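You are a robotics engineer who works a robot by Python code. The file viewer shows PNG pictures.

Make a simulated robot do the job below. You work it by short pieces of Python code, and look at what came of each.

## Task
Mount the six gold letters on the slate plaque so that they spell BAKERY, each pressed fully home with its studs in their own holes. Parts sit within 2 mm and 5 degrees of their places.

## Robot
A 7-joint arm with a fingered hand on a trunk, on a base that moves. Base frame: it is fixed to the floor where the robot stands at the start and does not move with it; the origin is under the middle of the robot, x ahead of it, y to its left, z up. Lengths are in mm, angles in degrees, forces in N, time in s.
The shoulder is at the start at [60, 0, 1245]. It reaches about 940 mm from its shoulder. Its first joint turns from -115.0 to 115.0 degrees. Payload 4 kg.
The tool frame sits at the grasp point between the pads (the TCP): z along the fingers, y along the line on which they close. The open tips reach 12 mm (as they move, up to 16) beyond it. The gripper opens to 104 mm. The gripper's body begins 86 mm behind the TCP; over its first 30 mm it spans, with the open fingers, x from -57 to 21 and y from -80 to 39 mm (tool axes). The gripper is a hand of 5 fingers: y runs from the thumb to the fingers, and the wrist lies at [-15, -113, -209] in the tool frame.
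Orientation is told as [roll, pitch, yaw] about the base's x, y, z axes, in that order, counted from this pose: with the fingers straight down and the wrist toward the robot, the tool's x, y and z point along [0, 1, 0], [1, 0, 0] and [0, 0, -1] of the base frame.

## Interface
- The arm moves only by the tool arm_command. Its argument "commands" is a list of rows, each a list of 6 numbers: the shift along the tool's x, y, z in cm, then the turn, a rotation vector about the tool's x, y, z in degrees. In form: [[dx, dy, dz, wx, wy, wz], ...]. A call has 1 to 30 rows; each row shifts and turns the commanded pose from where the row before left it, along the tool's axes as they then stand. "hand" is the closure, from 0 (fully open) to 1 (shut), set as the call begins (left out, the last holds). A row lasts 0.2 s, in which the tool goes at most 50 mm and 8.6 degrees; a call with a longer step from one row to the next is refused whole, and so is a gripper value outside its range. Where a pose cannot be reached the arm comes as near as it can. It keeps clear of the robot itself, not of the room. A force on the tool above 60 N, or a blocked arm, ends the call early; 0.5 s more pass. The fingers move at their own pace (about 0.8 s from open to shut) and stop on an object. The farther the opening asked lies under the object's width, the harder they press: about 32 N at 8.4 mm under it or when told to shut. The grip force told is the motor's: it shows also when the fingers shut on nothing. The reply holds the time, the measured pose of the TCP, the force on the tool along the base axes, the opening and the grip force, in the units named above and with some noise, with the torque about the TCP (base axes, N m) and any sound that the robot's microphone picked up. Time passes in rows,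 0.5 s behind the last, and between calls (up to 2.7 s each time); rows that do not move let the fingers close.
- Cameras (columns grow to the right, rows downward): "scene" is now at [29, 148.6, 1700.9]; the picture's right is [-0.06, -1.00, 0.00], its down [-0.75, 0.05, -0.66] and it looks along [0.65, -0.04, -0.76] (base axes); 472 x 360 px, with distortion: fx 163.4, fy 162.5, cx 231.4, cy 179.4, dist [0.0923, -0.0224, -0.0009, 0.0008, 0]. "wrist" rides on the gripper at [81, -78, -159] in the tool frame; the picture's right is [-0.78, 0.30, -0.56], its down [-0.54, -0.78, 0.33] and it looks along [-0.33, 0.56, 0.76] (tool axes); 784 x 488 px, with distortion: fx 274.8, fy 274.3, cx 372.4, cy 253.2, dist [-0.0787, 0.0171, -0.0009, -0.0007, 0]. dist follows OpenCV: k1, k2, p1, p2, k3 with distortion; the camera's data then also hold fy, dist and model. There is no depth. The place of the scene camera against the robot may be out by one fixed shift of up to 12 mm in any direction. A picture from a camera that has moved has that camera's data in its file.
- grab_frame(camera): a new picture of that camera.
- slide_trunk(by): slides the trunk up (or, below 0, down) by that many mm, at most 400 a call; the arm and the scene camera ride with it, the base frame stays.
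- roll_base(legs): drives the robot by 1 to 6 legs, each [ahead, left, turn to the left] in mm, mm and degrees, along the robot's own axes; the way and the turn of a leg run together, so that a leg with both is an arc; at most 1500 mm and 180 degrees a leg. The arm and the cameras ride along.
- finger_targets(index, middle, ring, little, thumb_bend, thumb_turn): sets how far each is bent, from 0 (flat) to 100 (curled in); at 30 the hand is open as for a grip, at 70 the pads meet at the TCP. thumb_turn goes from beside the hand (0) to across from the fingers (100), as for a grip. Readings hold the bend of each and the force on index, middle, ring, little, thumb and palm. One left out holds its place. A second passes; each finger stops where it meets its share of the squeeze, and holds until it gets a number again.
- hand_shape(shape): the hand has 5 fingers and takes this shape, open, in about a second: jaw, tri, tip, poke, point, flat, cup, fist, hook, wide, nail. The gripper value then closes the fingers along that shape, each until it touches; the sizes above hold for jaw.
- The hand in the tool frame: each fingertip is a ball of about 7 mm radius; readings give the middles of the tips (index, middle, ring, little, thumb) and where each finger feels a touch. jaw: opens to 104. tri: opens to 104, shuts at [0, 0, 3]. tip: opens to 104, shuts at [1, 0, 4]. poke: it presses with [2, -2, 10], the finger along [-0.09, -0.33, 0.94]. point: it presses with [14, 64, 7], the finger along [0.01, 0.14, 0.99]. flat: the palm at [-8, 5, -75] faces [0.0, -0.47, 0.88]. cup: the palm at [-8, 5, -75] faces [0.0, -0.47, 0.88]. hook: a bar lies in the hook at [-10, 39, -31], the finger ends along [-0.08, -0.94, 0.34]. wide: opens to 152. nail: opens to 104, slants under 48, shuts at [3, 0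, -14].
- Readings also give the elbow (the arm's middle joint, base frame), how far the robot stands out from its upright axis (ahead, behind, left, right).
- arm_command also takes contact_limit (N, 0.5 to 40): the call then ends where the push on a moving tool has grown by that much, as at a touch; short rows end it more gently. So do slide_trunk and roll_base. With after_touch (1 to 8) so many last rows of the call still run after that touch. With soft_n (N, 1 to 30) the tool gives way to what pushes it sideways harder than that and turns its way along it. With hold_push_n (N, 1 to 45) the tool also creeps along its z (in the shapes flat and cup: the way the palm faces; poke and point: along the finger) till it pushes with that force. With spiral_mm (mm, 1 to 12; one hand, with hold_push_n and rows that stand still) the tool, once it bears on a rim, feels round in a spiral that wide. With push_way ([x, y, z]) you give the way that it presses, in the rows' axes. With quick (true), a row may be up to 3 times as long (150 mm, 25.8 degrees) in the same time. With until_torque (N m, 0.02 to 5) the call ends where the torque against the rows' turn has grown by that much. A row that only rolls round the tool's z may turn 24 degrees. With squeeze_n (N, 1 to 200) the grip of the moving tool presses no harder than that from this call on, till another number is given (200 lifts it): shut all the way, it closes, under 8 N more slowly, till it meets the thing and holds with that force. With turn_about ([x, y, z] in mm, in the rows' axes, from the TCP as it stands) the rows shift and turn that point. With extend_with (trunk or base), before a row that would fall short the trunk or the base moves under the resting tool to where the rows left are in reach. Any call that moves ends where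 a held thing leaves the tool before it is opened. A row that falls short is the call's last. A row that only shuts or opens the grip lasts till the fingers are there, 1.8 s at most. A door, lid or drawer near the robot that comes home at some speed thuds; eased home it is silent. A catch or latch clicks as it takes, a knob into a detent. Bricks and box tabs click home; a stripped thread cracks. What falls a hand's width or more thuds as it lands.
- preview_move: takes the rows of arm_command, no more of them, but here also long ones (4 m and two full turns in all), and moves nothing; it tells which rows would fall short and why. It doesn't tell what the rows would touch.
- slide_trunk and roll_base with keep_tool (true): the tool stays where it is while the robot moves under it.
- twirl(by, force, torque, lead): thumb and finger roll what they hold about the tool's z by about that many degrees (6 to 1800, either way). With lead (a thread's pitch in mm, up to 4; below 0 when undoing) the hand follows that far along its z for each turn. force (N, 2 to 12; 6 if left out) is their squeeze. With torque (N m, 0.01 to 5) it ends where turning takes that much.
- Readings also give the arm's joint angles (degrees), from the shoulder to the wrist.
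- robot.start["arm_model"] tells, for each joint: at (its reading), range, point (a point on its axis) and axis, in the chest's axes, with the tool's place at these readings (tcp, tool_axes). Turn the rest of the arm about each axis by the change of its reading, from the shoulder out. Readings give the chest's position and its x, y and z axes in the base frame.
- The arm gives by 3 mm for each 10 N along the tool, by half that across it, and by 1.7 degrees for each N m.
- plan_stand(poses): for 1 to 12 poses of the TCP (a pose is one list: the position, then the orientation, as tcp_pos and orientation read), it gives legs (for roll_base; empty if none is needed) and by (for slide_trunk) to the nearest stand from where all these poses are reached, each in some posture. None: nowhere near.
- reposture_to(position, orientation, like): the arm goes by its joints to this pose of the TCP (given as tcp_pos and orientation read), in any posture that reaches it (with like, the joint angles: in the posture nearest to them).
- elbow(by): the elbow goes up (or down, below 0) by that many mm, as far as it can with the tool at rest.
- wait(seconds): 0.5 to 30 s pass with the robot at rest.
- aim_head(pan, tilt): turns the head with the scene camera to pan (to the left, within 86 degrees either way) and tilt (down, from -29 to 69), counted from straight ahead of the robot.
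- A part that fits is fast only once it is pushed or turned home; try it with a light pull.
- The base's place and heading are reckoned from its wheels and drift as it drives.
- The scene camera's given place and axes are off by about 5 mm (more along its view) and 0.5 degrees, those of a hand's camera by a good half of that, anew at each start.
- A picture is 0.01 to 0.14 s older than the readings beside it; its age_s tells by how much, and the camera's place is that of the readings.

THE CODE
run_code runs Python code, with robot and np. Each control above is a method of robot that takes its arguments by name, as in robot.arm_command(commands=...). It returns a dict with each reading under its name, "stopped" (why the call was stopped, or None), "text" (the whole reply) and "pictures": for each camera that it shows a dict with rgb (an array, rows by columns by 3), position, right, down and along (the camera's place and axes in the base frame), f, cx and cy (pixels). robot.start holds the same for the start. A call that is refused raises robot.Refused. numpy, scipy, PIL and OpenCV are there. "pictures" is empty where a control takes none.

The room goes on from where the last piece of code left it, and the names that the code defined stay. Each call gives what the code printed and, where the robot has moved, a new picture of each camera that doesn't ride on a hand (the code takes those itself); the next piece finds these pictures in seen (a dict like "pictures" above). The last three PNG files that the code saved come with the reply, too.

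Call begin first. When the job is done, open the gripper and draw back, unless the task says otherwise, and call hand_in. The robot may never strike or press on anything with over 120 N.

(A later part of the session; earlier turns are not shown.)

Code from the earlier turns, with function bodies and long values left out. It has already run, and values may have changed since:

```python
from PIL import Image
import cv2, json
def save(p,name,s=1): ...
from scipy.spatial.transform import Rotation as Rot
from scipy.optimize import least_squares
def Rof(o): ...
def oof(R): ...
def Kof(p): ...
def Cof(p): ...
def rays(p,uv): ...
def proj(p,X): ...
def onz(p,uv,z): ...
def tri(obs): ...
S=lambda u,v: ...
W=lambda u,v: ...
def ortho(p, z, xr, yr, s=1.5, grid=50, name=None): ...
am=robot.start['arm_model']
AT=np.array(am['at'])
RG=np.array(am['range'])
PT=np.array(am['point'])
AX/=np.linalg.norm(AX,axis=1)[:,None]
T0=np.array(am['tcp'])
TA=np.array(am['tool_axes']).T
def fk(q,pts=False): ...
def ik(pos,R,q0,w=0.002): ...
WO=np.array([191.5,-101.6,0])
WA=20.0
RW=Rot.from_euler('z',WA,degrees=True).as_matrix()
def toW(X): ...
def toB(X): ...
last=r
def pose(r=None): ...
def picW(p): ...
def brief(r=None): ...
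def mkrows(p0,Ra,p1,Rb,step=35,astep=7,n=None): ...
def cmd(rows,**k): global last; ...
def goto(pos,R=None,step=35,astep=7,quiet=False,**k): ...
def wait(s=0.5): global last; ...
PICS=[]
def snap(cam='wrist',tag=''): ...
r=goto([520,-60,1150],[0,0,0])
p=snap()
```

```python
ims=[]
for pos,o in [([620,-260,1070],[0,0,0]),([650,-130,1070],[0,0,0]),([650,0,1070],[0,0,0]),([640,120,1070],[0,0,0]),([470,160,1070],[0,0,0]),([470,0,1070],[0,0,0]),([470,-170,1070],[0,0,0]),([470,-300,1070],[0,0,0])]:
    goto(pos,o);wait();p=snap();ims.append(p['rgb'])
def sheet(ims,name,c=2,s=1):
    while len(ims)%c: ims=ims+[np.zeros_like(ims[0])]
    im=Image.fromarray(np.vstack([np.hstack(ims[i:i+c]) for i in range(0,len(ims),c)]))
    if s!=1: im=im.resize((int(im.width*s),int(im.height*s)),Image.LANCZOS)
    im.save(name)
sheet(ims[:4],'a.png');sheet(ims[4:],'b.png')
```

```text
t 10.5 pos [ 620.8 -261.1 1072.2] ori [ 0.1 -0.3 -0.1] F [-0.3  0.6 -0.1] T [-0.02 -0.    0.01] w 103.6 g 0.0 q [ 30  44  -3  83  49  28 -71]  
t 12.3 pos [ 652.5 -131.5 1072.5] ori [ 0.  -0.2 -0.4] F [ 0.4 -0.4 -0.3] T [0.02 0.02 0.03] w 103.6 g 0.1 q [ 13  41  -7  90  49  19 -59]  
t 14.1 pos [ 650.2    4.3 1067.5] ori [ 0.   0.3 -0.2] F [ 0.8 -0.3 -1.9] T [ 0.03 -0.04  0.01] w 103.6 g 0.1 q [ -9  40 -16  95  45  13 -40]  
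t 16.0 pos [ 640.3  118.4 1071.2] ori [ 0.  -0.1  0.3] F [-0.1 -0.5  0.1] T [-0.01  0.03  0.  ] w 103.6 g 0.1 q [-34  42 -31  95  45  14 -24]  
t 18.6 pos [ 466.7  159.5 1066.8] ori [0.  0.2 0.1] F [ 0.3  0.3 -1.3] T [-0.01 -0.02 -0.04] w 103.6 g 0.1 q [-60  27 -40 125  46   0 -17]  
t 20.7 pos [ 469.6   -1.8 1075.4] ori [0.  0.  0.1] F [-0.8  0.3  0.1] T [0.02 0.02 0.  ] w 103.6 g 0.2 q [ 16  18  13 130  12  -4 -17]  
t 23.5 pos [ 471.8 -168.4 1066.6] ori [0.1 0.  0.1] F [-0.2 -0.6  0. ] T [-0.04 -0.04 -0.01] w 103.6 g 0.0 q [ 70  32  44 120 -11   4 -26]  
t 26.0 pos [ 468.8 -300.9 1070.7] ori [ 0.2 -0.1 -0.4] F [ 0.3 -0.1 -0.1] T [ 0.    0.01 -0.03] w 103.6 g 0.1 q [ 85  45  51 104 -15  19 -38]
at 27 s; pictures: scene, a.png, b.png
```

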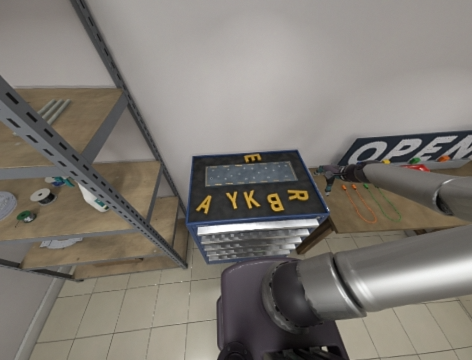

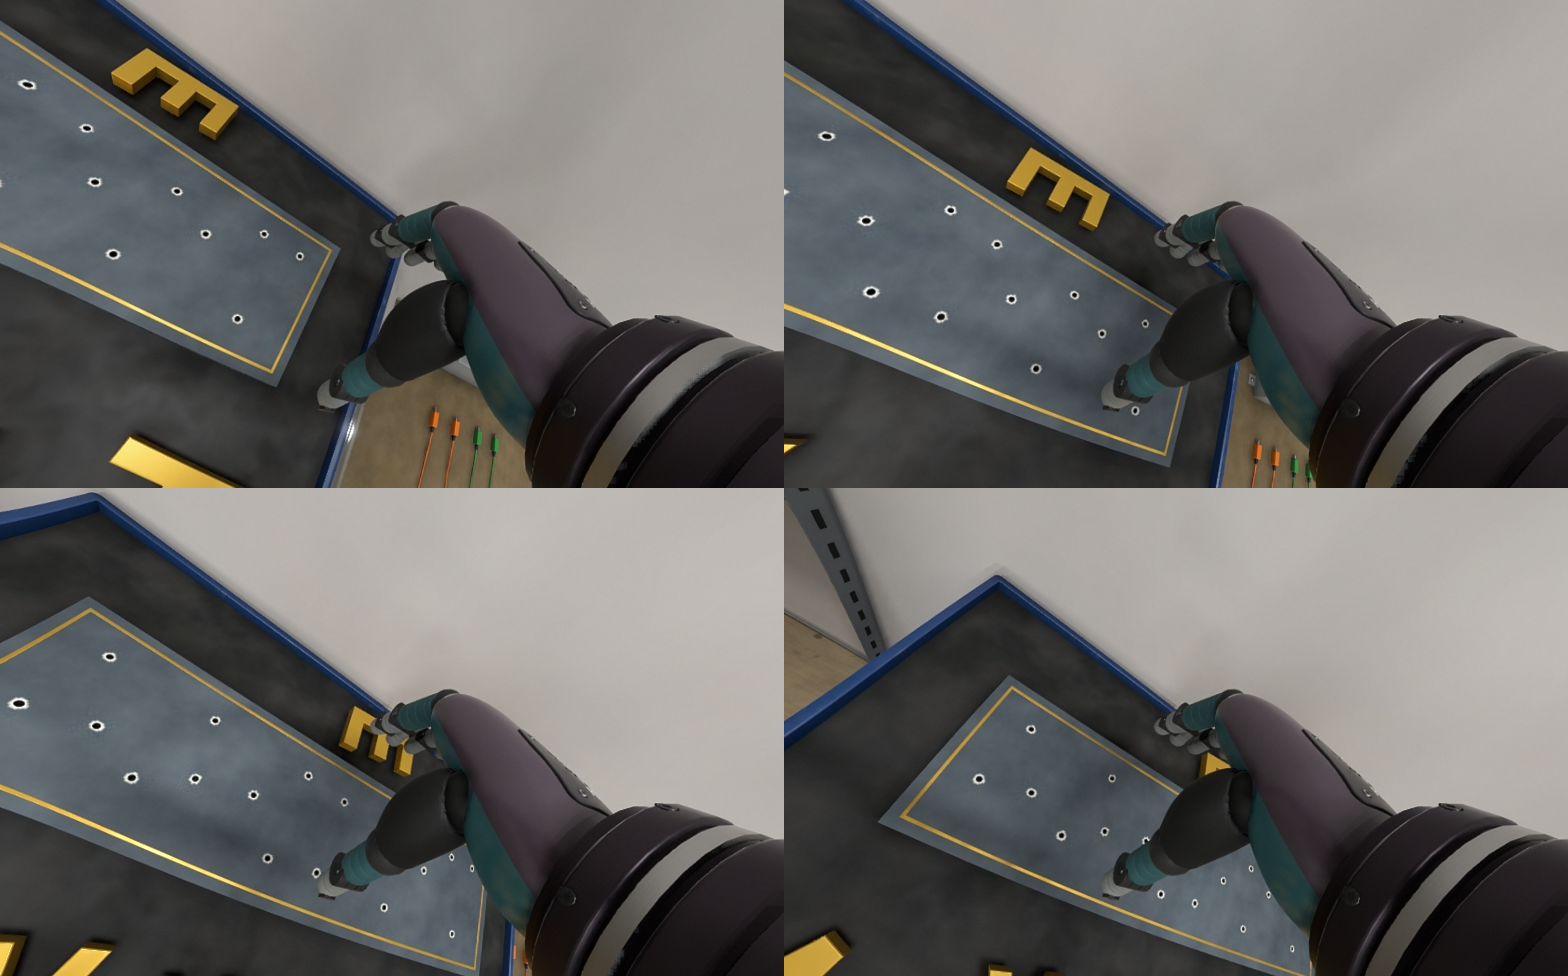

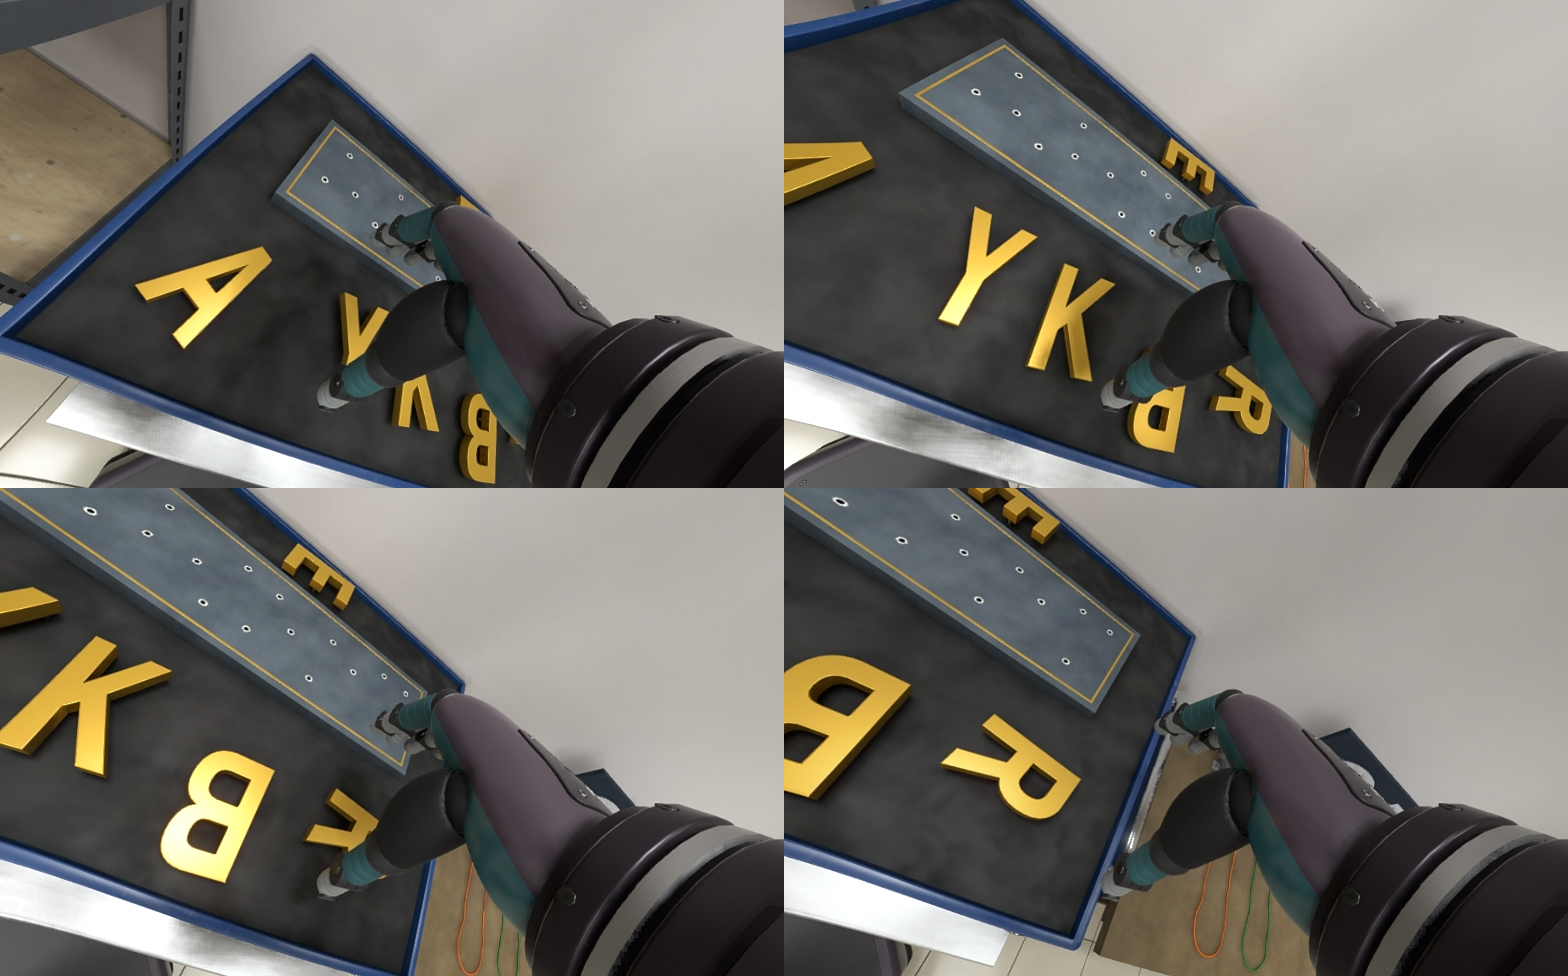

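```python
ims=[]
for pos,o in [([560,-200,1090],[0,0,45]),([600,-100,1080],[0,0,90]),([600,60,1080],[0,0,90]),([580,100,1090],[0,0,40]),([560,50,1090],[0,0,-40]),([560,100,1080],[0,0,-90]),([560,-60,1080],[0,0,-90]),([560,-180,1080],[0,0,-60])]:
    goto(pos,o);wait();p=snap();ims.append(p['rgb'])
sheet(ims[:4],'a.png');sheet(ims[4:],'b.png')
```

```text
t 28.6 pos [ 558.1 -198.3 1088.6] ori [-0.1  0.3 45. ] F [-0.3  0.   0.2] T [-0.01 -0.01 -0.04] w 103.6 g 0.0 q [ 72  60  64  85 -21  48 -64]  
t 31.0 pos [ 600.3 -100.1 1080.2] ori [-0.2  0.  90. ] F [-0.5 -1.5 -0.1] T [ 0.02  0.02 -0.01] w 103.6 g 0.0 q [ 51  71  67  64 -25  77 -91]  
t 33.9 pos [ 599.5   57.  1082.2] ori [-0.2  0.  90. ] F [-0.2  0.2  0.3] T [-0.   -0.01  0.02] w 103.6 g 0.1 q [ 41  68  67  75 -25  63 -77]  
t 36.6 pos [ 577.   100.4 1088.5] ori [ 0.2  0.3 40.2] F [ 0.4 -0.5  0.6] T [ 0.03 -0.01  0.02] w 103.6 g 0.1 q [ 35  42  49 102 -20  19 -25]  
t 40.8 pos [ 560.2   50.7 1089.3] ori [  0.2  -0.2 -40. ] F [-0.1 -0.2  0.4] T [-0.02  0.02 -0.01] w 103.6 g 0.0 q [-54  40 -50 107  -2  23  58]  
t 43.5 pos [ 561.6   99.7 1080.1] ori [ -0.1  -0.3 -90.1] F [-2.  -0.   0.4] T [-0.02 -0.   -0.04] w 103.6 g 0.0 q [-57  59 -58  82  12  68  98]  
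t 45.5 pos [ 558.5  -60.6 1079.7] ori [  0.2   0.1 -89.9] F [-1.  -0.1  0.8] T [0.03 0.01 0.  ] w 103.6 g 0.0 q [-44  55 -59  93  10  52  84]  
t 47.6 pos [ 558.9 -177.7 1079.6] ori [ -0.3  -0.1 -60.3] F [-0.5 -0.2  0.9] T [0.02 0.02 0.04] w 103.6 g 0.1 q [-23  42 -47 102   3  21  49]
at 48 s; pictures: scene, a.png, b.png
```

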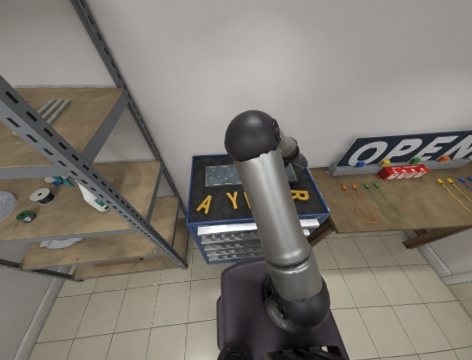

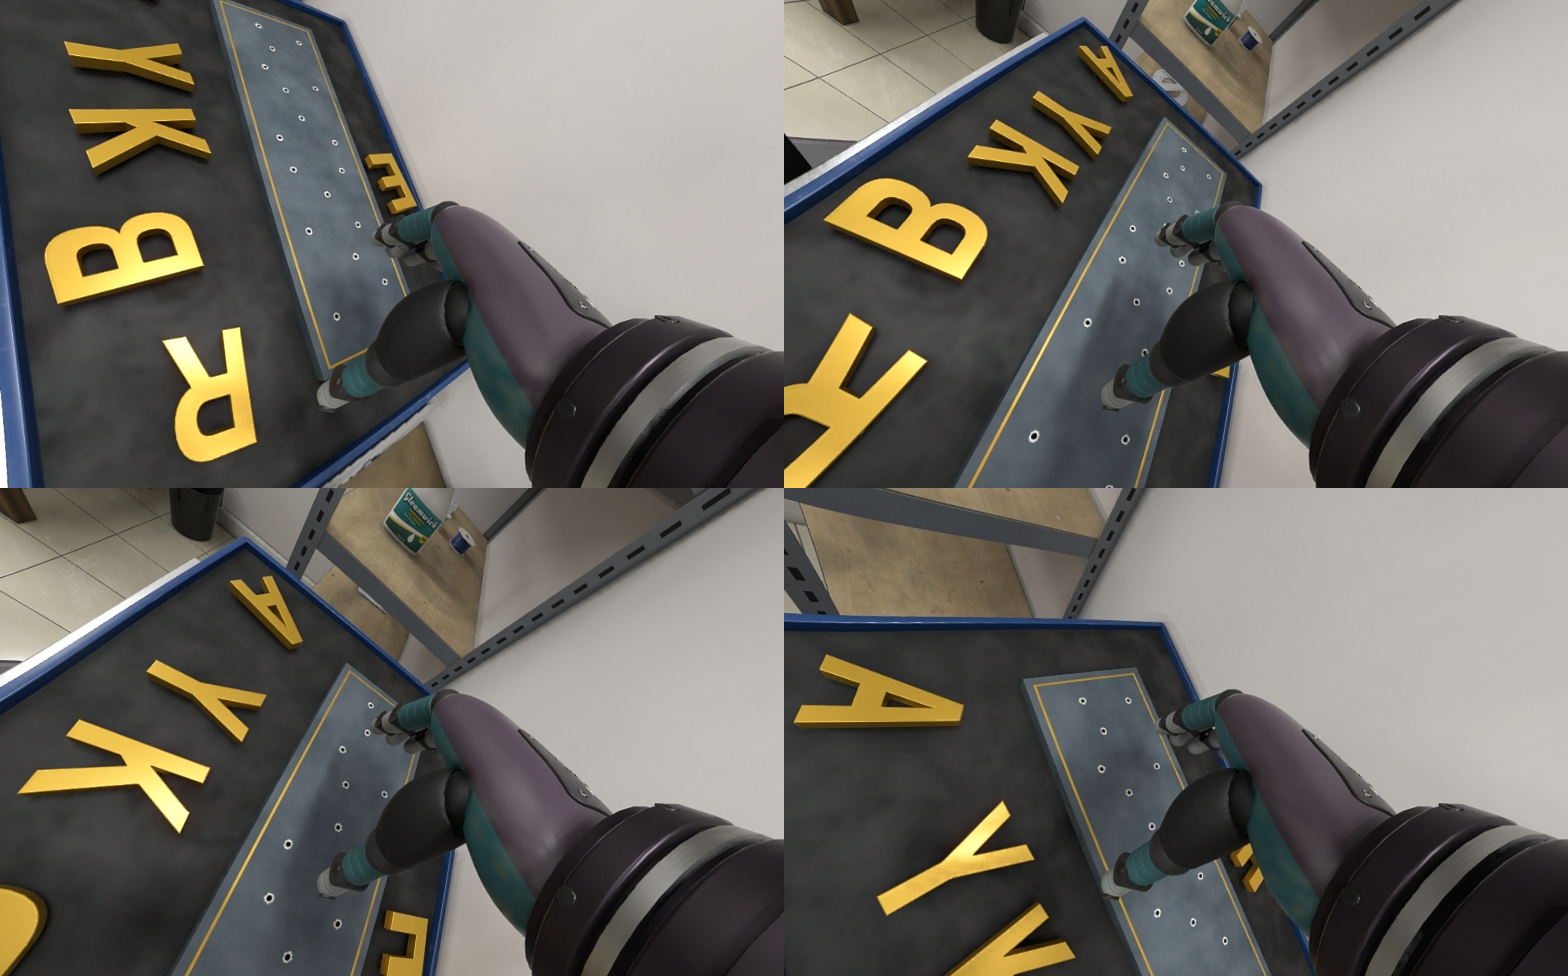

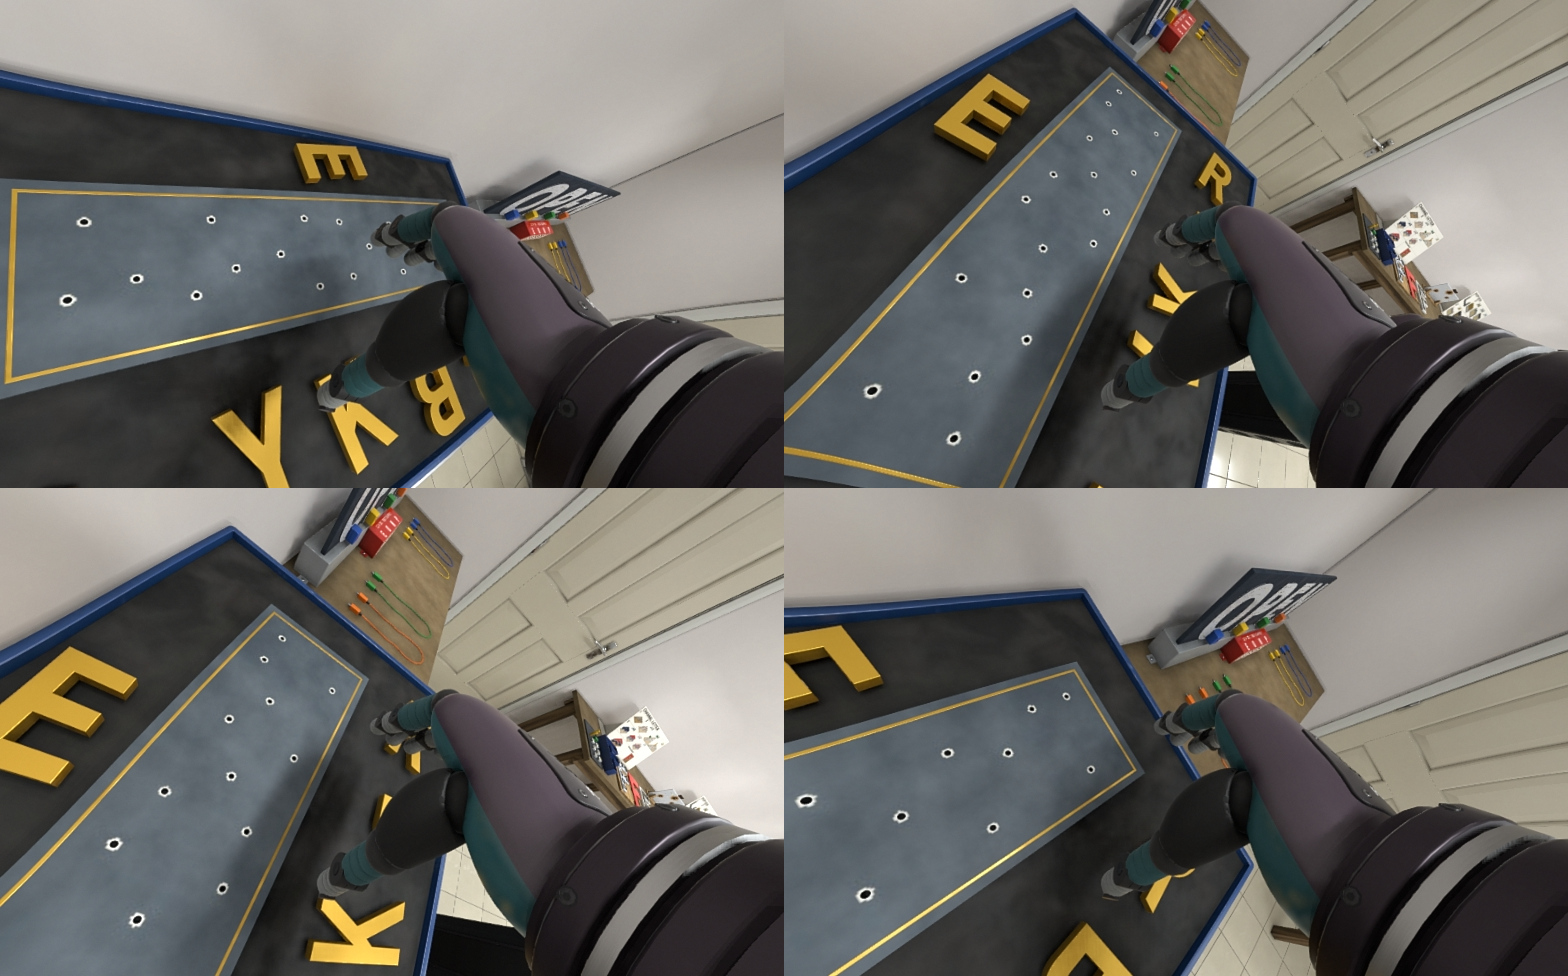

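```python
print(len(PICS))
print(tri([(PICS[4],(109,656-488)),(PICS[5],(1031-784,729-488)),(PICS[6],(350,155)),(PICS[14],(84,221)),(PICS[15],(872-784,390)),(PICS[10],(298,43))]))
print(tri([(PICS[2],(237,318)),(PICS[9],(1066-784,661-488)),(PICS[10],(337,316)),(PICS[17],(1091-784,769-488))]))
a=ortho(PICS[2],982,(540,830),(-290,60),3,25)
Image.fromarray(a).save('a.png')
Image.fromarray(PICS[15]['rgb'][350:460,60:220]).resize((1280,880),Image.BICUBIC).save('b.png')
```

```text
18
(array([678.86, 213.69, 977.81]), [2.9, 1.7, 0.9, 1.9, 8.5, 3.0])
(array([ 595.48, -198.7 ,  974.93]), [3.1, 2.2, 3.4, 2.1])
at 48 s; pictures: a.png, b.png
```

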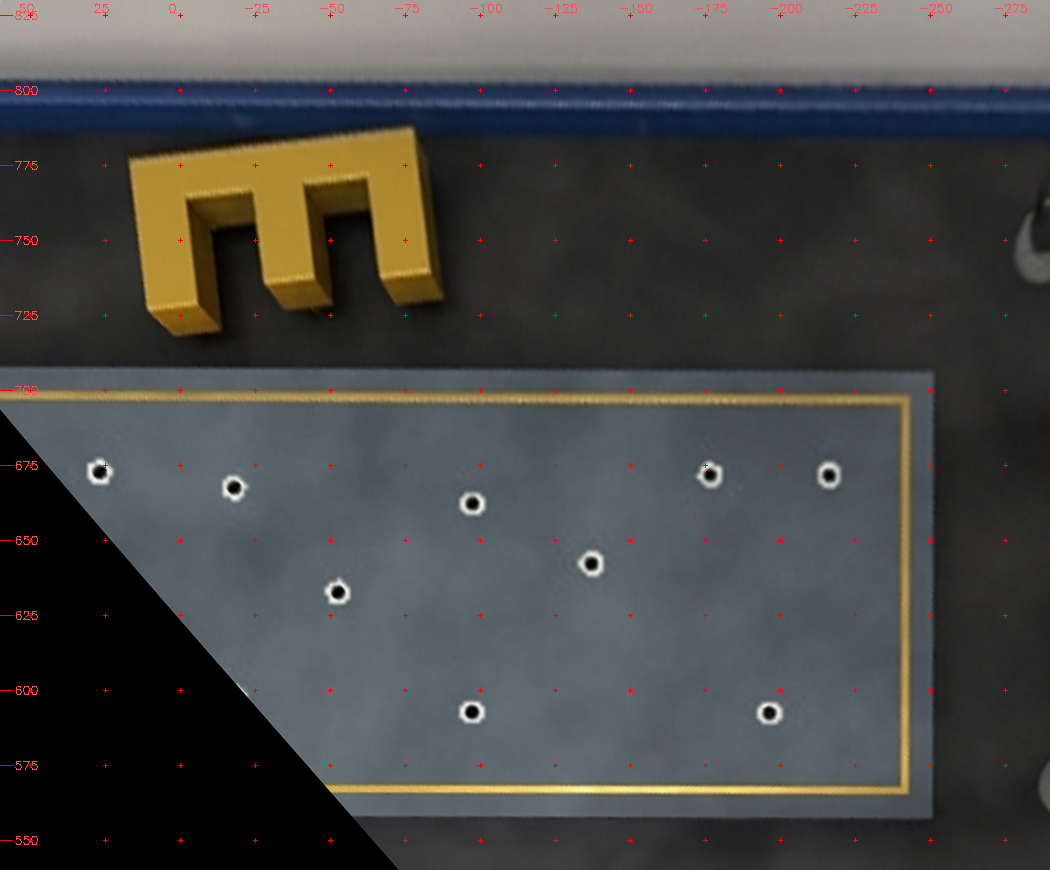

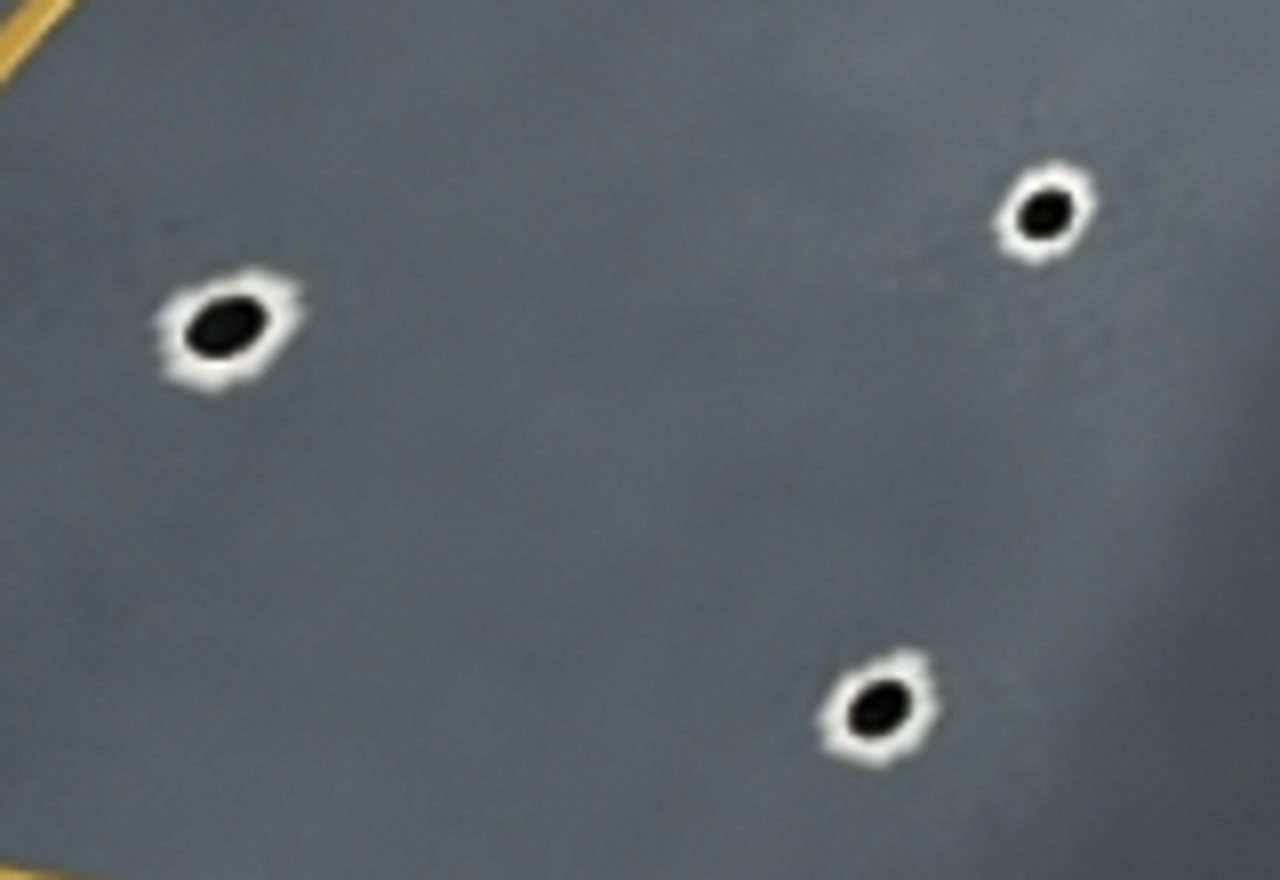

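```python
from scipy import ndimage as ndi
ZP=977.
H0=np.array([[679,214],[619,224],[629,184],[679,124],[609,144],[629,109],[639,64],[678,29],[598,29],[673,-16],[603,-16],[638,-51],[667,-96],[597,-96],[647,-136],[677,-176],[677,-216],[597,-196.]])
H=np.c_[H0,np.full(18,ZP)]
def ringT(s,ri=2.3,ro=4.2,half=5.5,bl=0.45):
    n=int(half*s);g=np.arange(-n,n+1)/s;rr=np.hypot(*np.meshgrid(g,g))
    T=np.where(rr<ri,0.,np.where(rr<ro,1.,0.42)).astype(np.float32)
    return cv2.GaussianBlur(T,(0,0),bl*s)
def patch(p,c,half,s):
    n=int(half*s);g=np.arange(-n,n+1)/s
    X,Y=np.meshgrid(c[0]+g,c[1]+g,indexing='ij')
    uv=proj(p,np.c_[X.ravel(),Y.ravel(),np.full(X.size,c[2])]).astype(np.float32)
    ok=uv[:,0].min()>0 and uv[:,1].min()>0 and uv[:,0].max()<p['rgb'].shape[1]-1 and uv[:,1].max()<p['rgb'].shape[0]-1
    return cv2.remap(p['rgb'],uv[:,0].reshape(X.shape),uv[:,1].reshape(X.shape),cv2.INTER_CUBIC),ok
def findholes(p,H,search=9,thr=0.75):
    out={};s=6
    for i,c in enumerate(H):
        cc=(c-p['position'])@Cof(p)
        if cc[2]<30 or np.hypot(cc[0],cc[1])/cc[2]>2.0: continue
        uv=proj(p,c)[0]
        if not(6<uv[0]<778 and 6<uv[1]<482):continue
        im,ok=patch(p,c,search+5.5,s)
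        mmpx=np.linalg.norm(cc)/275
        T=ringT(s,bl=max(.3,0.55*mmpx))
        m=cv2.matchTemplate(im.astype(np.float32).mean(2),T,cv2.TM_CCOEFF_NORMED)
        a,b=np.unravel_index(m.argmax(),m.shape)
        if m[a,b]<thr or a in(0,m.shape[0]-1) or b in(0,m.shape[1]-1):continue
        da=.5*(m[a-1,b]-m[a+1,b])/(m[a-1,b]-2*m[a,b]+m[a+1,b]);db=.5*(m[a,b-1]-m[a,b+1])/(m[a,b-1]-2*m[a,b]+m[a,b+1])
        X=c+np.array([(a+da-(m.shape[0]-1)/2)/s,(b+db-(m.shape[1]-1)/2)/s,0])
        out[i]=(proj(p,X)[0],float(m[a,b]),X)
    return out
for k,p in enumerate(PICS):
    p['holes']=findholes(p,H,search=11,thr=.7)
    d=np.array([v[2]-H[i] for i,v in p['holes'].items()])
    print(k,len(d),d.mean(0) if len(d) else '',d.std(0) if len(d) else '',np.round(min([v[1] for v in p['holes'].values()]+[1]),2), (p['position']-p['tcp'])@p['R'])
```

```text
0 14 [ 1.35 -0.44  0.  ] [0.39 0.94 0.  ] 0.78 [  80.16  -75.81 -158.48]
1 17 [-1.78 -0.47  0.  ] [0.5  1.66 0.  ] 0.81 [  80.79  -77.82 -159.07]
2 9 [-3.1   0.16  0.  ] [0.4  0.98 0.  ] 0.96 [  80.53  -76.8  -157.  ]
3 12 [-2.76 -0.17  0.  ] [0.53 1.21 0.  ] 0.94 [  80.68  -77.57 -157.17]
4 16 [-2.3  -1.94  0.  ] [0.56 1.74 0.  ] 0.89 [  79.88  -77.28 -158.16]
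5 13 [-1.89 -3.69  0.  ] [0.67 1.95 0.  ] 0.84 [  80.91  -76.63 -159.43]
6 5 [ 0.08 -1.38  0.  ] [0.63 0.58 0.  ] 0.88 [  80.29  -79.11 -158.99]
7 12 [ 0.12 -1.39  0.  ] [0.71 1.57 0.  ] 0.9 [  80.66  -77.82 -158.3 ]
8 14 [1.05 1.3  0.  ] [0.72 2.4  0.  ] 0.84 [  80.33  -78.79 -158.56]
9 10 [-1.25  1.64  0.  ] [0.58 1.46 0.  ] 0.87 [  80.48  -79.01 -158.36]
10 17 [-4.34 -2.03  0.  ] [0.5  2.56 0.  ] 0.78 [  79.92  -78.95 -160.13]
11 14 [-2.49 -5.41  0.  ] [0.68 2.88 0.  ] 0.75 [  78.87  -79.64 -159.98]
12 10 [-5.25 -7.67  0.  ] [0.32 1.19 0.  ] 0.9 [  80.07  -77.93 -156.48]
13 11 [-3.36 -4.71  0.  ] [0.5  1.48 0.  ] 0.93 [  80.01  -77.8  -158.82]
14 13 [ 0.43 -1.11  0.  ] [0.56 1.31 0.  ] 0.93 [  81.4   -77.29 -158.19]
15 18 [ 5.49 -4.47  0.  ] [0.97 2.22 0.  ] 0.77 [  80.67  -78.64 -158.09]
16 12 [ 4.32 -3.74  0.  ] [0.71 1.68 0.  ] 0.92 [  81.99  -78.16 -157.61]
17 9 [ 1.1 -0.9  0. ] [0.61 0.92 0.  ] 0.94 [  81.03  -77.78 -158.  ]
at 48 s; pictures: none, as the robot has not moved
```

```python
for i in range(8):
    r=wait(0.5);g=robot.grab_frame(camera='wrist');p=picW(g['pictures']['wrist']);t,R=pose()
    h=findholes(p,H);d=np.array([v[2]-H[i] for i,v in h.items()]).mean(0)
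    print(r['t'],t,oof(R),p['position'],(p['position']-t)@R,np.degrees(Rot.from_matrix(R.T@Cof(p)).as_rotvec()),h[14][0],d,r['chest position'])
print(g.keys())
```

```text
48.6 [ 558.87 -177.87 1079.6 ] [ -0.3  -0.2 -60.4] [ 591.44  -69.37 1236.9 ] [  81.09  -77.7  -158.  ] [-38.64  38.55 143.54] [223.58 264.48] [ 1.16 -0.97  0.  ] [194.5, -98.0, 1243.2]
49.1 [ 558.87 -177.87 1079.6 ] [ -0.3  -0.2 -60.4] [ 591.48  -69.27 1236.9 ] [  81.17  -77.77 -158.  ] [-38.63  38.55 143.53] [223.59 264.5 ] [ 1.17 -0.88  0.  ] [194.5, -98.0, 1243.2]
49.6 [ 558.87 -177.87 1079.6 ] [ -0.3  -0.2 -60.4] [ 591.48  -69.27 1236.9 ] [  81.17  -77.77 -158.  ] [-38.63  38.55 143.54] [223.6  264.51] [ 1.17 -0.87  0.  ] [194.5, -98.0, 1243.2]
50.2 [ 558.87 -177.87 1079.6 ] [ -0.3  -0.2 -60.4] [ 591.48  -69.27 1236.9 ] [  81.17  -77.77 -158.  ] [-38.63  38.55 143.54] [223.6  264.52] [ 1.16 -0.87  0.  ] [194.5, -98.0, 1243.2]
50.7 [ 558.87 -177.87 1079.6 ] [ -0.3  -0.2 -60.4] [ 591.48  -69.27 1236.9 ] [  81.17  -77.77 -158.  ] [-38.63  38.55 143.53] [223.6  264.49] [ 1.17 -0.88  0.  ] [194.5, -98.0, 1243.2]
51.2 [ 558.87 -177.87 1079.6 ] [ -0.3  -0.2 -60.4] [ 591.48  -69.27 1236.9 ] [  81.17  -77.77 -158.  ] [-38.63  38.55 143.54] [223.6  264.51] [ 1.17 -0.87  0.  ] [194.5, -98.0, 1243.2]
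51.7 [ 558.87 -177.87 1079.6 ] [ -0.3  -0.2 -60.4] [ 591.48  -69.27 1236.9 ] [  81.17  -77.77 -158.  ] [-38.63  38.55 143.54] [223.6  264.51] [ 1.17 -0.87  0.  ] [194.5, -98.0, 1243.2]
52.2 [ 558.87 -177.87 1079.6 ] [ -0.3  -0.2 -60.4] [ 591.48  -69.27 1236.9 ] [  81.17  -77.77 -158.  ] [-38.63  38.55 143.54] [223.6  264.51] [ 1.16 -0.88  0.  ] [194.5, -98.0, 1243.2]
dict_keys(['stopped', 'text', 'taken', 'pictures'])
at 52 s; pictures: scene
```

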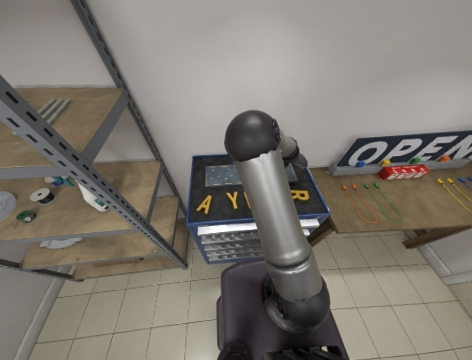

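```python
def withpose(p,pos,C):
    q=dict(p);q['position']=np.array(pos);q['right'],q['down'],q['along']=C[:,0],C[:,1],C[:,2];return q
def rv(x): return Rot.from_rotvec(np.radians(x)).as_matrix()
def vr(R): return np.degrees(Rot.from_matrix(R).as_rotvec())
CT0=Rot.from_matrix(np.array([p['R'].T@Cof(p) for p in PICS])).mean().as_matrix();ct0=np.mean([(p['position']-p['tcp'])@p['R'] for p in PICS],0)
print(ct0,CT0)
def basepose(p,mode):
    if mode=='tcp': return p['tcp'],p['R']
    R=Cof(p)@CT0.T; return p['position']-R@ct0,R
def BA(V,mode,intr=False,sp=0.7,sa=0.15):
    n=len(V)
    def unpack(x):
        Hh=np.c_[x[:36].reshape(18,2),np.zeros(18)];Hh[:,2]=x[36]+x[37]*(Hh[:,0]-640)/100+x[38]*Hh[:,1]/100
        return Hh,ct0+x[39:42],CT0@rv(x[42:45]),x[45:50],x[50:].reshape(n,6)
    def cams(x):
        Hh,ct,CT,I,D=unpack(x);out=[]
        for p,d in zip(V,D):
            t,R=basepose(p,mode);R=rv(d[3:])@R;t=t+d[:3]
            q=withpose(p,t+R@ct,R@CT);q['f']=p['f']+I[0];q['fy']=p['fy']+I[0];q['cx']=p['cx']+I[1];q['cy']=p['cy']+I[2];q['dist']=p['dist']+np.array([I[3],I[4],0,0,0])/100
            out.append(q)
        return out
    def f(x):
        Hh,ct,CT,I,D=unpack(x);res=[]
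        for q in cams(x):
            ids=list(q['holes']);res.append(((proj(q,Hh[ids])-np.array([q['holes'][i][0] for i in ids]))/0.15).ravel())
        res+= [(D[:,:3]/sp).ravel(),(D[:,3:]/sa).ravel(),I*(0.2 if intr else 1000),x[39:42]/5,x[42:45]/1]
        return np.concatenate(res)
    x0=np.r_[H[:,:2].ravel(),ZP,np.zeros(13+6*n)]
    s=least_squares(f,x0,loss='soft_l1',f_scale=2,max_nfev=30)
    Hh,ct,CT,I,D=unpack(s.x);m=sum(2*len(p['holes']) for p in V)
    print(mode,'cost',round(s.cost,1),'px rms',np.sqrt(np.mean(s.fun[:m]**2))*.15,'plane',s.x[36:39],'dct',s.x[39:42],'drot',s.x[42:45],'I',I,'D std',D.std(0))
    return Hh,ct,CT,I,D,cams(s.x)
for mode in('tcp','cam'):
    for intr in (False,True):
        out=BA(PICS,mode,intr)
    print(out[4])
```

```text
[  80.48  -77.93 -158.38] [[-0.78 -0.53 -0.33]
 [ 0.3  -0.78  0.56]
 [-0.56  0.33  0.76]]
tcp cost 297.8 px rms 0.17922238978404742 plane [978.74   0.44   0.99] dct [-1.42  2.43  2.21] drot [0.15 0.12 0.11] I [-0. -0. -0. -0. -0.] D std [1.06 1.14 0.71 0.27 0.44 0.09]
tcp cost 30.1 px rms 0.0374939530665485 plane [981.14   0.04  -0.01] dct [-2.67  3.61  0.22] drot [-0.12  0.22 -0.06] I [ 0.43 -0.31 -0.79 -0.01  0.01] D std [0.52 0.41 0.53 0.05 0.06 0.06]
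[[ 0.08 -0.2  -0.17  0.03 -0.08 -0.01]
 [ 0.47  0.92  0.61  0.04 -0.12 -0.03]
 [ 0.3  -0.01 -0.25  0.05 -0.03 -0.11]
 [-1.16 -0.37 -0.47 -0.05  0.07 -0.02]
 [-0.34 -0.44  0.09  0.05  0.06  0.01]
 [ 0.14  0.12 -0.05  0.06  0.04 -0.08]
 [-0.29 -0.28  0.24 -0.04 -0.03 -0.02]
 [ 0.1   0.58 -0.08  0.03 -0.02 -0.  ]
 [-0.45 -0.52 -0.1  -0.01 -0.04 -0.01]
 [-0.34 -0.04  0.08 -0.1   0.03  0.03]
 [ 0.13  0.62  1.12  0.05 -0.06  0.06]
 [ 0.01 -0.53  0.2  -0.01 -0.03  0.12]
 [ 0.75  0.19 -1.31 -0.09 -0.02  0.1 ]
 [-0.25  0.49  0.12  0.04  0.05  0.03]
 [ 0.49 -0.38  0.02 -0.07  0.07  0.01]
 [-0.92 -0.16  0.37  0.01  0.01 -0.1 ]
 [ 0.17  0.07 -0.99  0.08  0.02 -0.02]
 [ 0.99  0.1   0.31  0.03 -0.07  0.04]]
cam cost 468.8 px rms 0.3060669525890455 plane [978.3    0.08   0.66] dct [-2.04  3.91  1.97] drot [-0.07 -0.08  0.01] I [-0. -0. -0. -0. -0.] D std [1.36 1.33 0.83 0.15 0.25 0.1 ]
cam cost 32.3 px rms 0.037834822091079724 plane [981.21  -0.06   0.08] dct [-2.99  4.74 -0.  ] drot [-0.29  0.05 -0.01] I [-0.42 -1.01 -0.33 -0.    0.01] D std [0.61 0.44 0.57 0.03 0.06 0.04]
[[-1.21 -0.   -0.27  0.05  0.16  0.02]
 [ 0.4   0.45 -0.16 -0.06 -0.03  0.01]
 [-0.2  -0.73  0.92  0.07 -0.04 -0.02]
 [-0.6  -0.91  0.7  -0.05  0.   -0.01]
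 [-0.59  0.04  0.19 -0.    0.08  0.03]
 [-0.34 -0.14 -0.95  0.04  0.03 -0.05]
 [ 0.36  0.09  0.08  0.   -0.   -0.03]
 [ 0.06  0.82 -0.07  0.03 -0.    0.09]
 [-0.17 -0.4  -0.47 -0.02  0.06  0.02]
 [ 0.47 -0.2   0.36 -0.01 -0.06 -0.01]
 [ 0.49  0.92 -0.24  0.05 -0.06  0.05]
 [-0.75  0.05 -1.36  0.05  0.03  0.04]
 [ 1.25 -0.28  0.49  0.03 -0.06  0.01]
 [-0.1   0.25 -0.24  0.02  0.03 -0.02]
 [ 0.68  0.12  0.06  0.02 -0.02 -0.  ]
 [-0.48 -0.06  0.63  0.02  0.11 -0.11]
 [-0.08 -0.02 -0.42 -0.    0.02  0.02]
 [ 0.89  0.05  0.48 -0.01 -0.06 -0.05]]
at 52 s; pictures: none, as the robot has not moved
```

```python
def basepose(p,mode='both'):
    if mode=='tcp': return p['tcp'],p['R']
    R=Cof(p)@CT0.T; t=p['position']-R@ct0
    if mode=='cam': return t,R
    return (t+p['tcp'])/2,R@rv(vr(R.T@p['R'])/2)
def BA2(V,sp=0.4,sa=0.06):
    n=len(V)
    def unpack(x):
        Hh=np.c_[x[:36].reshape(18,2),np.zeros(18)];Hh[:,2]=x[36]+x[37]*(Hh[:,0]-640)/100+x[38]*Hh[:,1]/100
        return Hh,ct0+x[39:42],CT0@rv(x[42:45]),x[45:].reshape(n,6)
    BP=[basepose(p) for p in V]
    def cams(x):
        Hh,ct,CT,D=unpack(x);out=[]
        for p,d,(t,R) in zip(V,D,BP):
            R=rv(d[3:])@R;t=t+d[:3];out.append(withpose(p,t+R@ct,R@CT))
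        return out
    def f(x):
        Hh,ct,CT,D=unpack(x);res=[]
        for q in cams(x):
            ids=list(q['holes']);res.append(((proj(q,Hh[ids])-np.array([q['holes'][i][0] for i in ids]))/0.06).ravel())
        return np.concatenate(res+[(D[:,:3]/sp).ravel(),(D[:,3:]/sa).ravel()])
    x0=np.r_[H[:,:2].ravel(),981,np.zeros(8+6*n)]
    s=least_squares(f,x0,method='lm')
    Hh,ct,CT,D=unpack(s.x);m=sum(2*len(p['holes']) for p in V)
    print('cost',round(s.cost,1),'px rms',np.sqrt(np.mean(s.fun[:m]**2))*.06,'plane',s.x[36:39],'dct',s.x[39:42],'drot',s.x[42:45],'D std',D.std(0))
    return Hh,ct,CT,D,cams(s.x)
H,ct,CT,D,CV=BA2(PICS)
ZP=H[:,2].mean();print(H,ct)
def refine(p,search=4,verbose=False):
    t,R=basepose(p)
    q=withpose(p,t+R@ct,R@CT)
    hs=findholes(q,H,search=search,thr=.8);ids=list(hs)
    if ids:
        uv=np.array([hs[i][0] for i in ids])
        def f(d):
            R2=rv(d[3:])@R;qq=withpose(p,t+d[:3]+R2@ct,R2@CT)
            return np.r_[((proj(qq,H[ids])-uv)/.07).ravel(),d[:3]/.5,d[3:]/.07]
        s=least_squares(f,np.zeros(6),loss='soft_l1',f_scale=2);d=s.x
        R=rv(d[3:])@R;t=t+d[:3]
        if verbose:print('holes',ids,'d',d,'rms',np.sqrt(np.mean(s.fun[:-6]**2))*.07)
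    q=withpose(p,t+R@ct,R@CT);q['T']=t;q['RT']=R;q['holes']=hs
    return q
CV=[refine(p,verbose=True) for p in PICS]
```

```text
cost 169.1 px rms 0.04392360180952005 plane [986.16   0.03   0.05] dct [-3.24  4.02 -4.95] drot [-0.27  0.21 -0.04] D std [0.55 0.37 0.46 0.03 0.04 0.04]
[[ 678.23  207.63  986.28]
 [ 618.42  218.    986.26]
 [ 628.27  177.96  986.25]
 [ 677.79  117.9   986.23]
 [ 607.98  138.27  986.22]
 [ 627.72  103.17  986.21]
 [ 637.51   58.23  986.19]
 [ 677.19   23.01  986.18]
 [ 597.34   23.44  986.16]
 [ 671.92  -21.94  986.16]
 [ 602.02  -21.48  986.14]
 [ 636.81  -56.64  986.13]
 [ 666.46 -101.79  986.12]
 [ 596.55 -101.38  986.1 ]
 [ 646.29 -141.69  986.09]
 [ 676.   -181.75  986.08]
 [ 675.78 -221.67  986.06]
 [ 595.95 -201.33  986.05]] [  77.24  -73.91 -163.33]
holes [0, 1, 2, 3, 4, 5, 6, 8, 9, 10, 11, 12, 13] d [-0.83 -0.25 -0.27  0.01  0.    0.  ] rms 0.07427220551509565
holes [0, 1, 2, 3, 4, 5, 6, 7, 8, 9, 10, 11, 12, 13, 14, 15, 16] d [ 0.41  0.69  0.53 -0.02 -0.04 -0.01] rms 0.04601877436586138
holes [7, 9, 11, 12, 13, 14, 15, 16, 17] d [ 0.17 -0.31  0.5   0.1   0.   -0.01] rms 0.03195723597682095
holes [3, 6, 7, 8, 9, 10, 11, 12, 13, 14, 15, 17] d [-0.82 -0.5   0.23 -0.03  0.04  0.02] rms 0.04487122065903345
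holes [0, 1, 2, 3, 4, 5, 6, 7, 8, 9, 10, 13, 14, 15, 16, 17] d [-0.48 -0.12  0.14  0.04  0.06  0.05] rms 0.047533785400950684
holes [0, 1, 2, 3, 4, 5, 8, 10, 11, 12, 13, 14, 17] d [-0.07 -0.09 -0.69  0.05  0.01 -0.04] rms 0.034813546321378314
holes [0, 1, 2, 3, 4] d [ 0.09 -0.26  0.18 -0.02 -0.01 -0.05] rms 0.04026250589212543
holes [0, 1, 2, 3, 4, 5, 6, 7, 8, 9, 10, 13] d [ 0.01  0.76  0.05  0.02 -0.01  0.02] rms 0.0421300115027411
holes [3, 4, 5, 6, 7, 8, 9, 10, 11, 12, 13, 14, 15, 16] d [-0.51 -0.45 -0.03  0.01  0.01  0.01] rms 0.03888942309760868
holes [8, 9, 10, 11, 12, 13, 14, 15, 16, 17] d [-0.14 -0.18  0.64 -0.02  0.01  0.03] rms 0.025951443330371186
holes [1, 2, 4, 5, 6, 7, 8, 9, 10, 11, 12, 13, 14, 15, 17] d [ 0.33  0.76  0.6   0.05 -0.03  0.05] rms 0.038017822359083644
holes [1, 4, 5, 7, 8, 9, 10, 11, 13, 15, 17] d [-0.4  -0.1  -0.66  0.01 -0.02  0.05] rms 0.05799530263010428
holes [1, 2, 3, 4, 5, 6, 8, 9, 10, 11] d [ 1.05  0.04 -0.7  -0.01 -0.05  0.03] rms 0.03417501324459342
holes [0, 1, 2, 3, 4, 5, 6, 9, 10, 11, 12] d [-0.05  0.31 -0.42  0.03  0.    0.01] rms 0.0431530802877458
holes [0, 1, 2, 3, 4, 5, 6, 7, 8, 9, 10, 11, 13] d [ 0.68 -0.13  0.08 -0.03  0.05 -0.02] rms 0.04090260246943192
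holes [0, 1, 2, 3, 4, 5, 6, 7, 8, 9, 10, 11, 12, 13, 14, 15] d [-0.72 -0.22  0.2  -0.02  0.03 -0.12] rms 0.04525608616236786
holes [6, 7, 8, 9, 10, 11, 12, 13, 14, 15, 16, 17] d [ 0.16  0.03 -0.79  0.02  0.02 -0.  ] rms 0.04689214536921077
holes [9, 10, 11, 12, 13, 14, 15, 16, 17] d [ 1.1   0.1   0.51  0.04 -0.03 -0.  ] rms 0.04341965001611548
at 52 s; pictures: none, as the robot has not moved
```

```python
ims=[]
for pos,o in [([540,-100,1120],[0,0,0]),([560,-100,1110],[0,30,0]),([560,-60,1100],[-30,0,0]),([560,-100,1100],[-30,-30,0]),([560,0,1100],[0,-35,0]),([560,0,1110],[30,0,0])]:
    goto(pos,o);wait();p=snap();ims.append(p['rgb'])
sheet(ims,'a.png')
```

```text
t 55.6 pos [ 541.5 -100.1 1120.4] ori [ 0.1 -0.4  0.2] F [ 0.4  0.1 -1.1] T [ 0.03 -0.02  0.02] w 103.6 g 0.1 q [ 45  24  32 112  -2  11 -18]  
t 57.8 pos [ 557.8 -101.3 1110.9] ori [ 0.1 30.4  0.3] F [-0.5 -0.6 -1.1] T [ 0.03  0.03 -0.04] w 103.6 g 0.1 q [ 26  38  18  82 -12  54  -5]  
t 60.4 pos [ 559.8  -59.5 1100.9] ori [-30.1   0.1  -0.1] F [-0.9 -0.3  0. ] T [ 0.02 -0.01 -0.01] w 103.6 g 0.0 q [-28  30 -29 113 -76  15  68]  
t 63.3 pos [ 560.5 -101.1 1099.2] ori [-30.1 -29.9   0.1] F [ 0.8 -0.3 -0.5] T [ 0.02  0.   -0.01] w 103.6 g 0.0 q [ -11   34  -15  128 -155   52  153]  
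t 66.5 pos [ 562.6  -46.2 1097.5] ori [-13.8 -32.8   0.5] F [-0.4  0.  -0.4] T [-0.05 -0.01  0.  ] w 103.6 g 0.0 q [  54   52   58  131 -164   62  120]  
t 69.3 pos [ 558.9   -1.7 1112. ] ori [29.9  0.  -0.2] F [-0.1  0.4 -0.1] T [ 0.02  0.02 -0.03] w 103.6 g 0.0 q [  51   36   41  110 -131  -18  125]
at 70 s; pictures: scene, a.png
```

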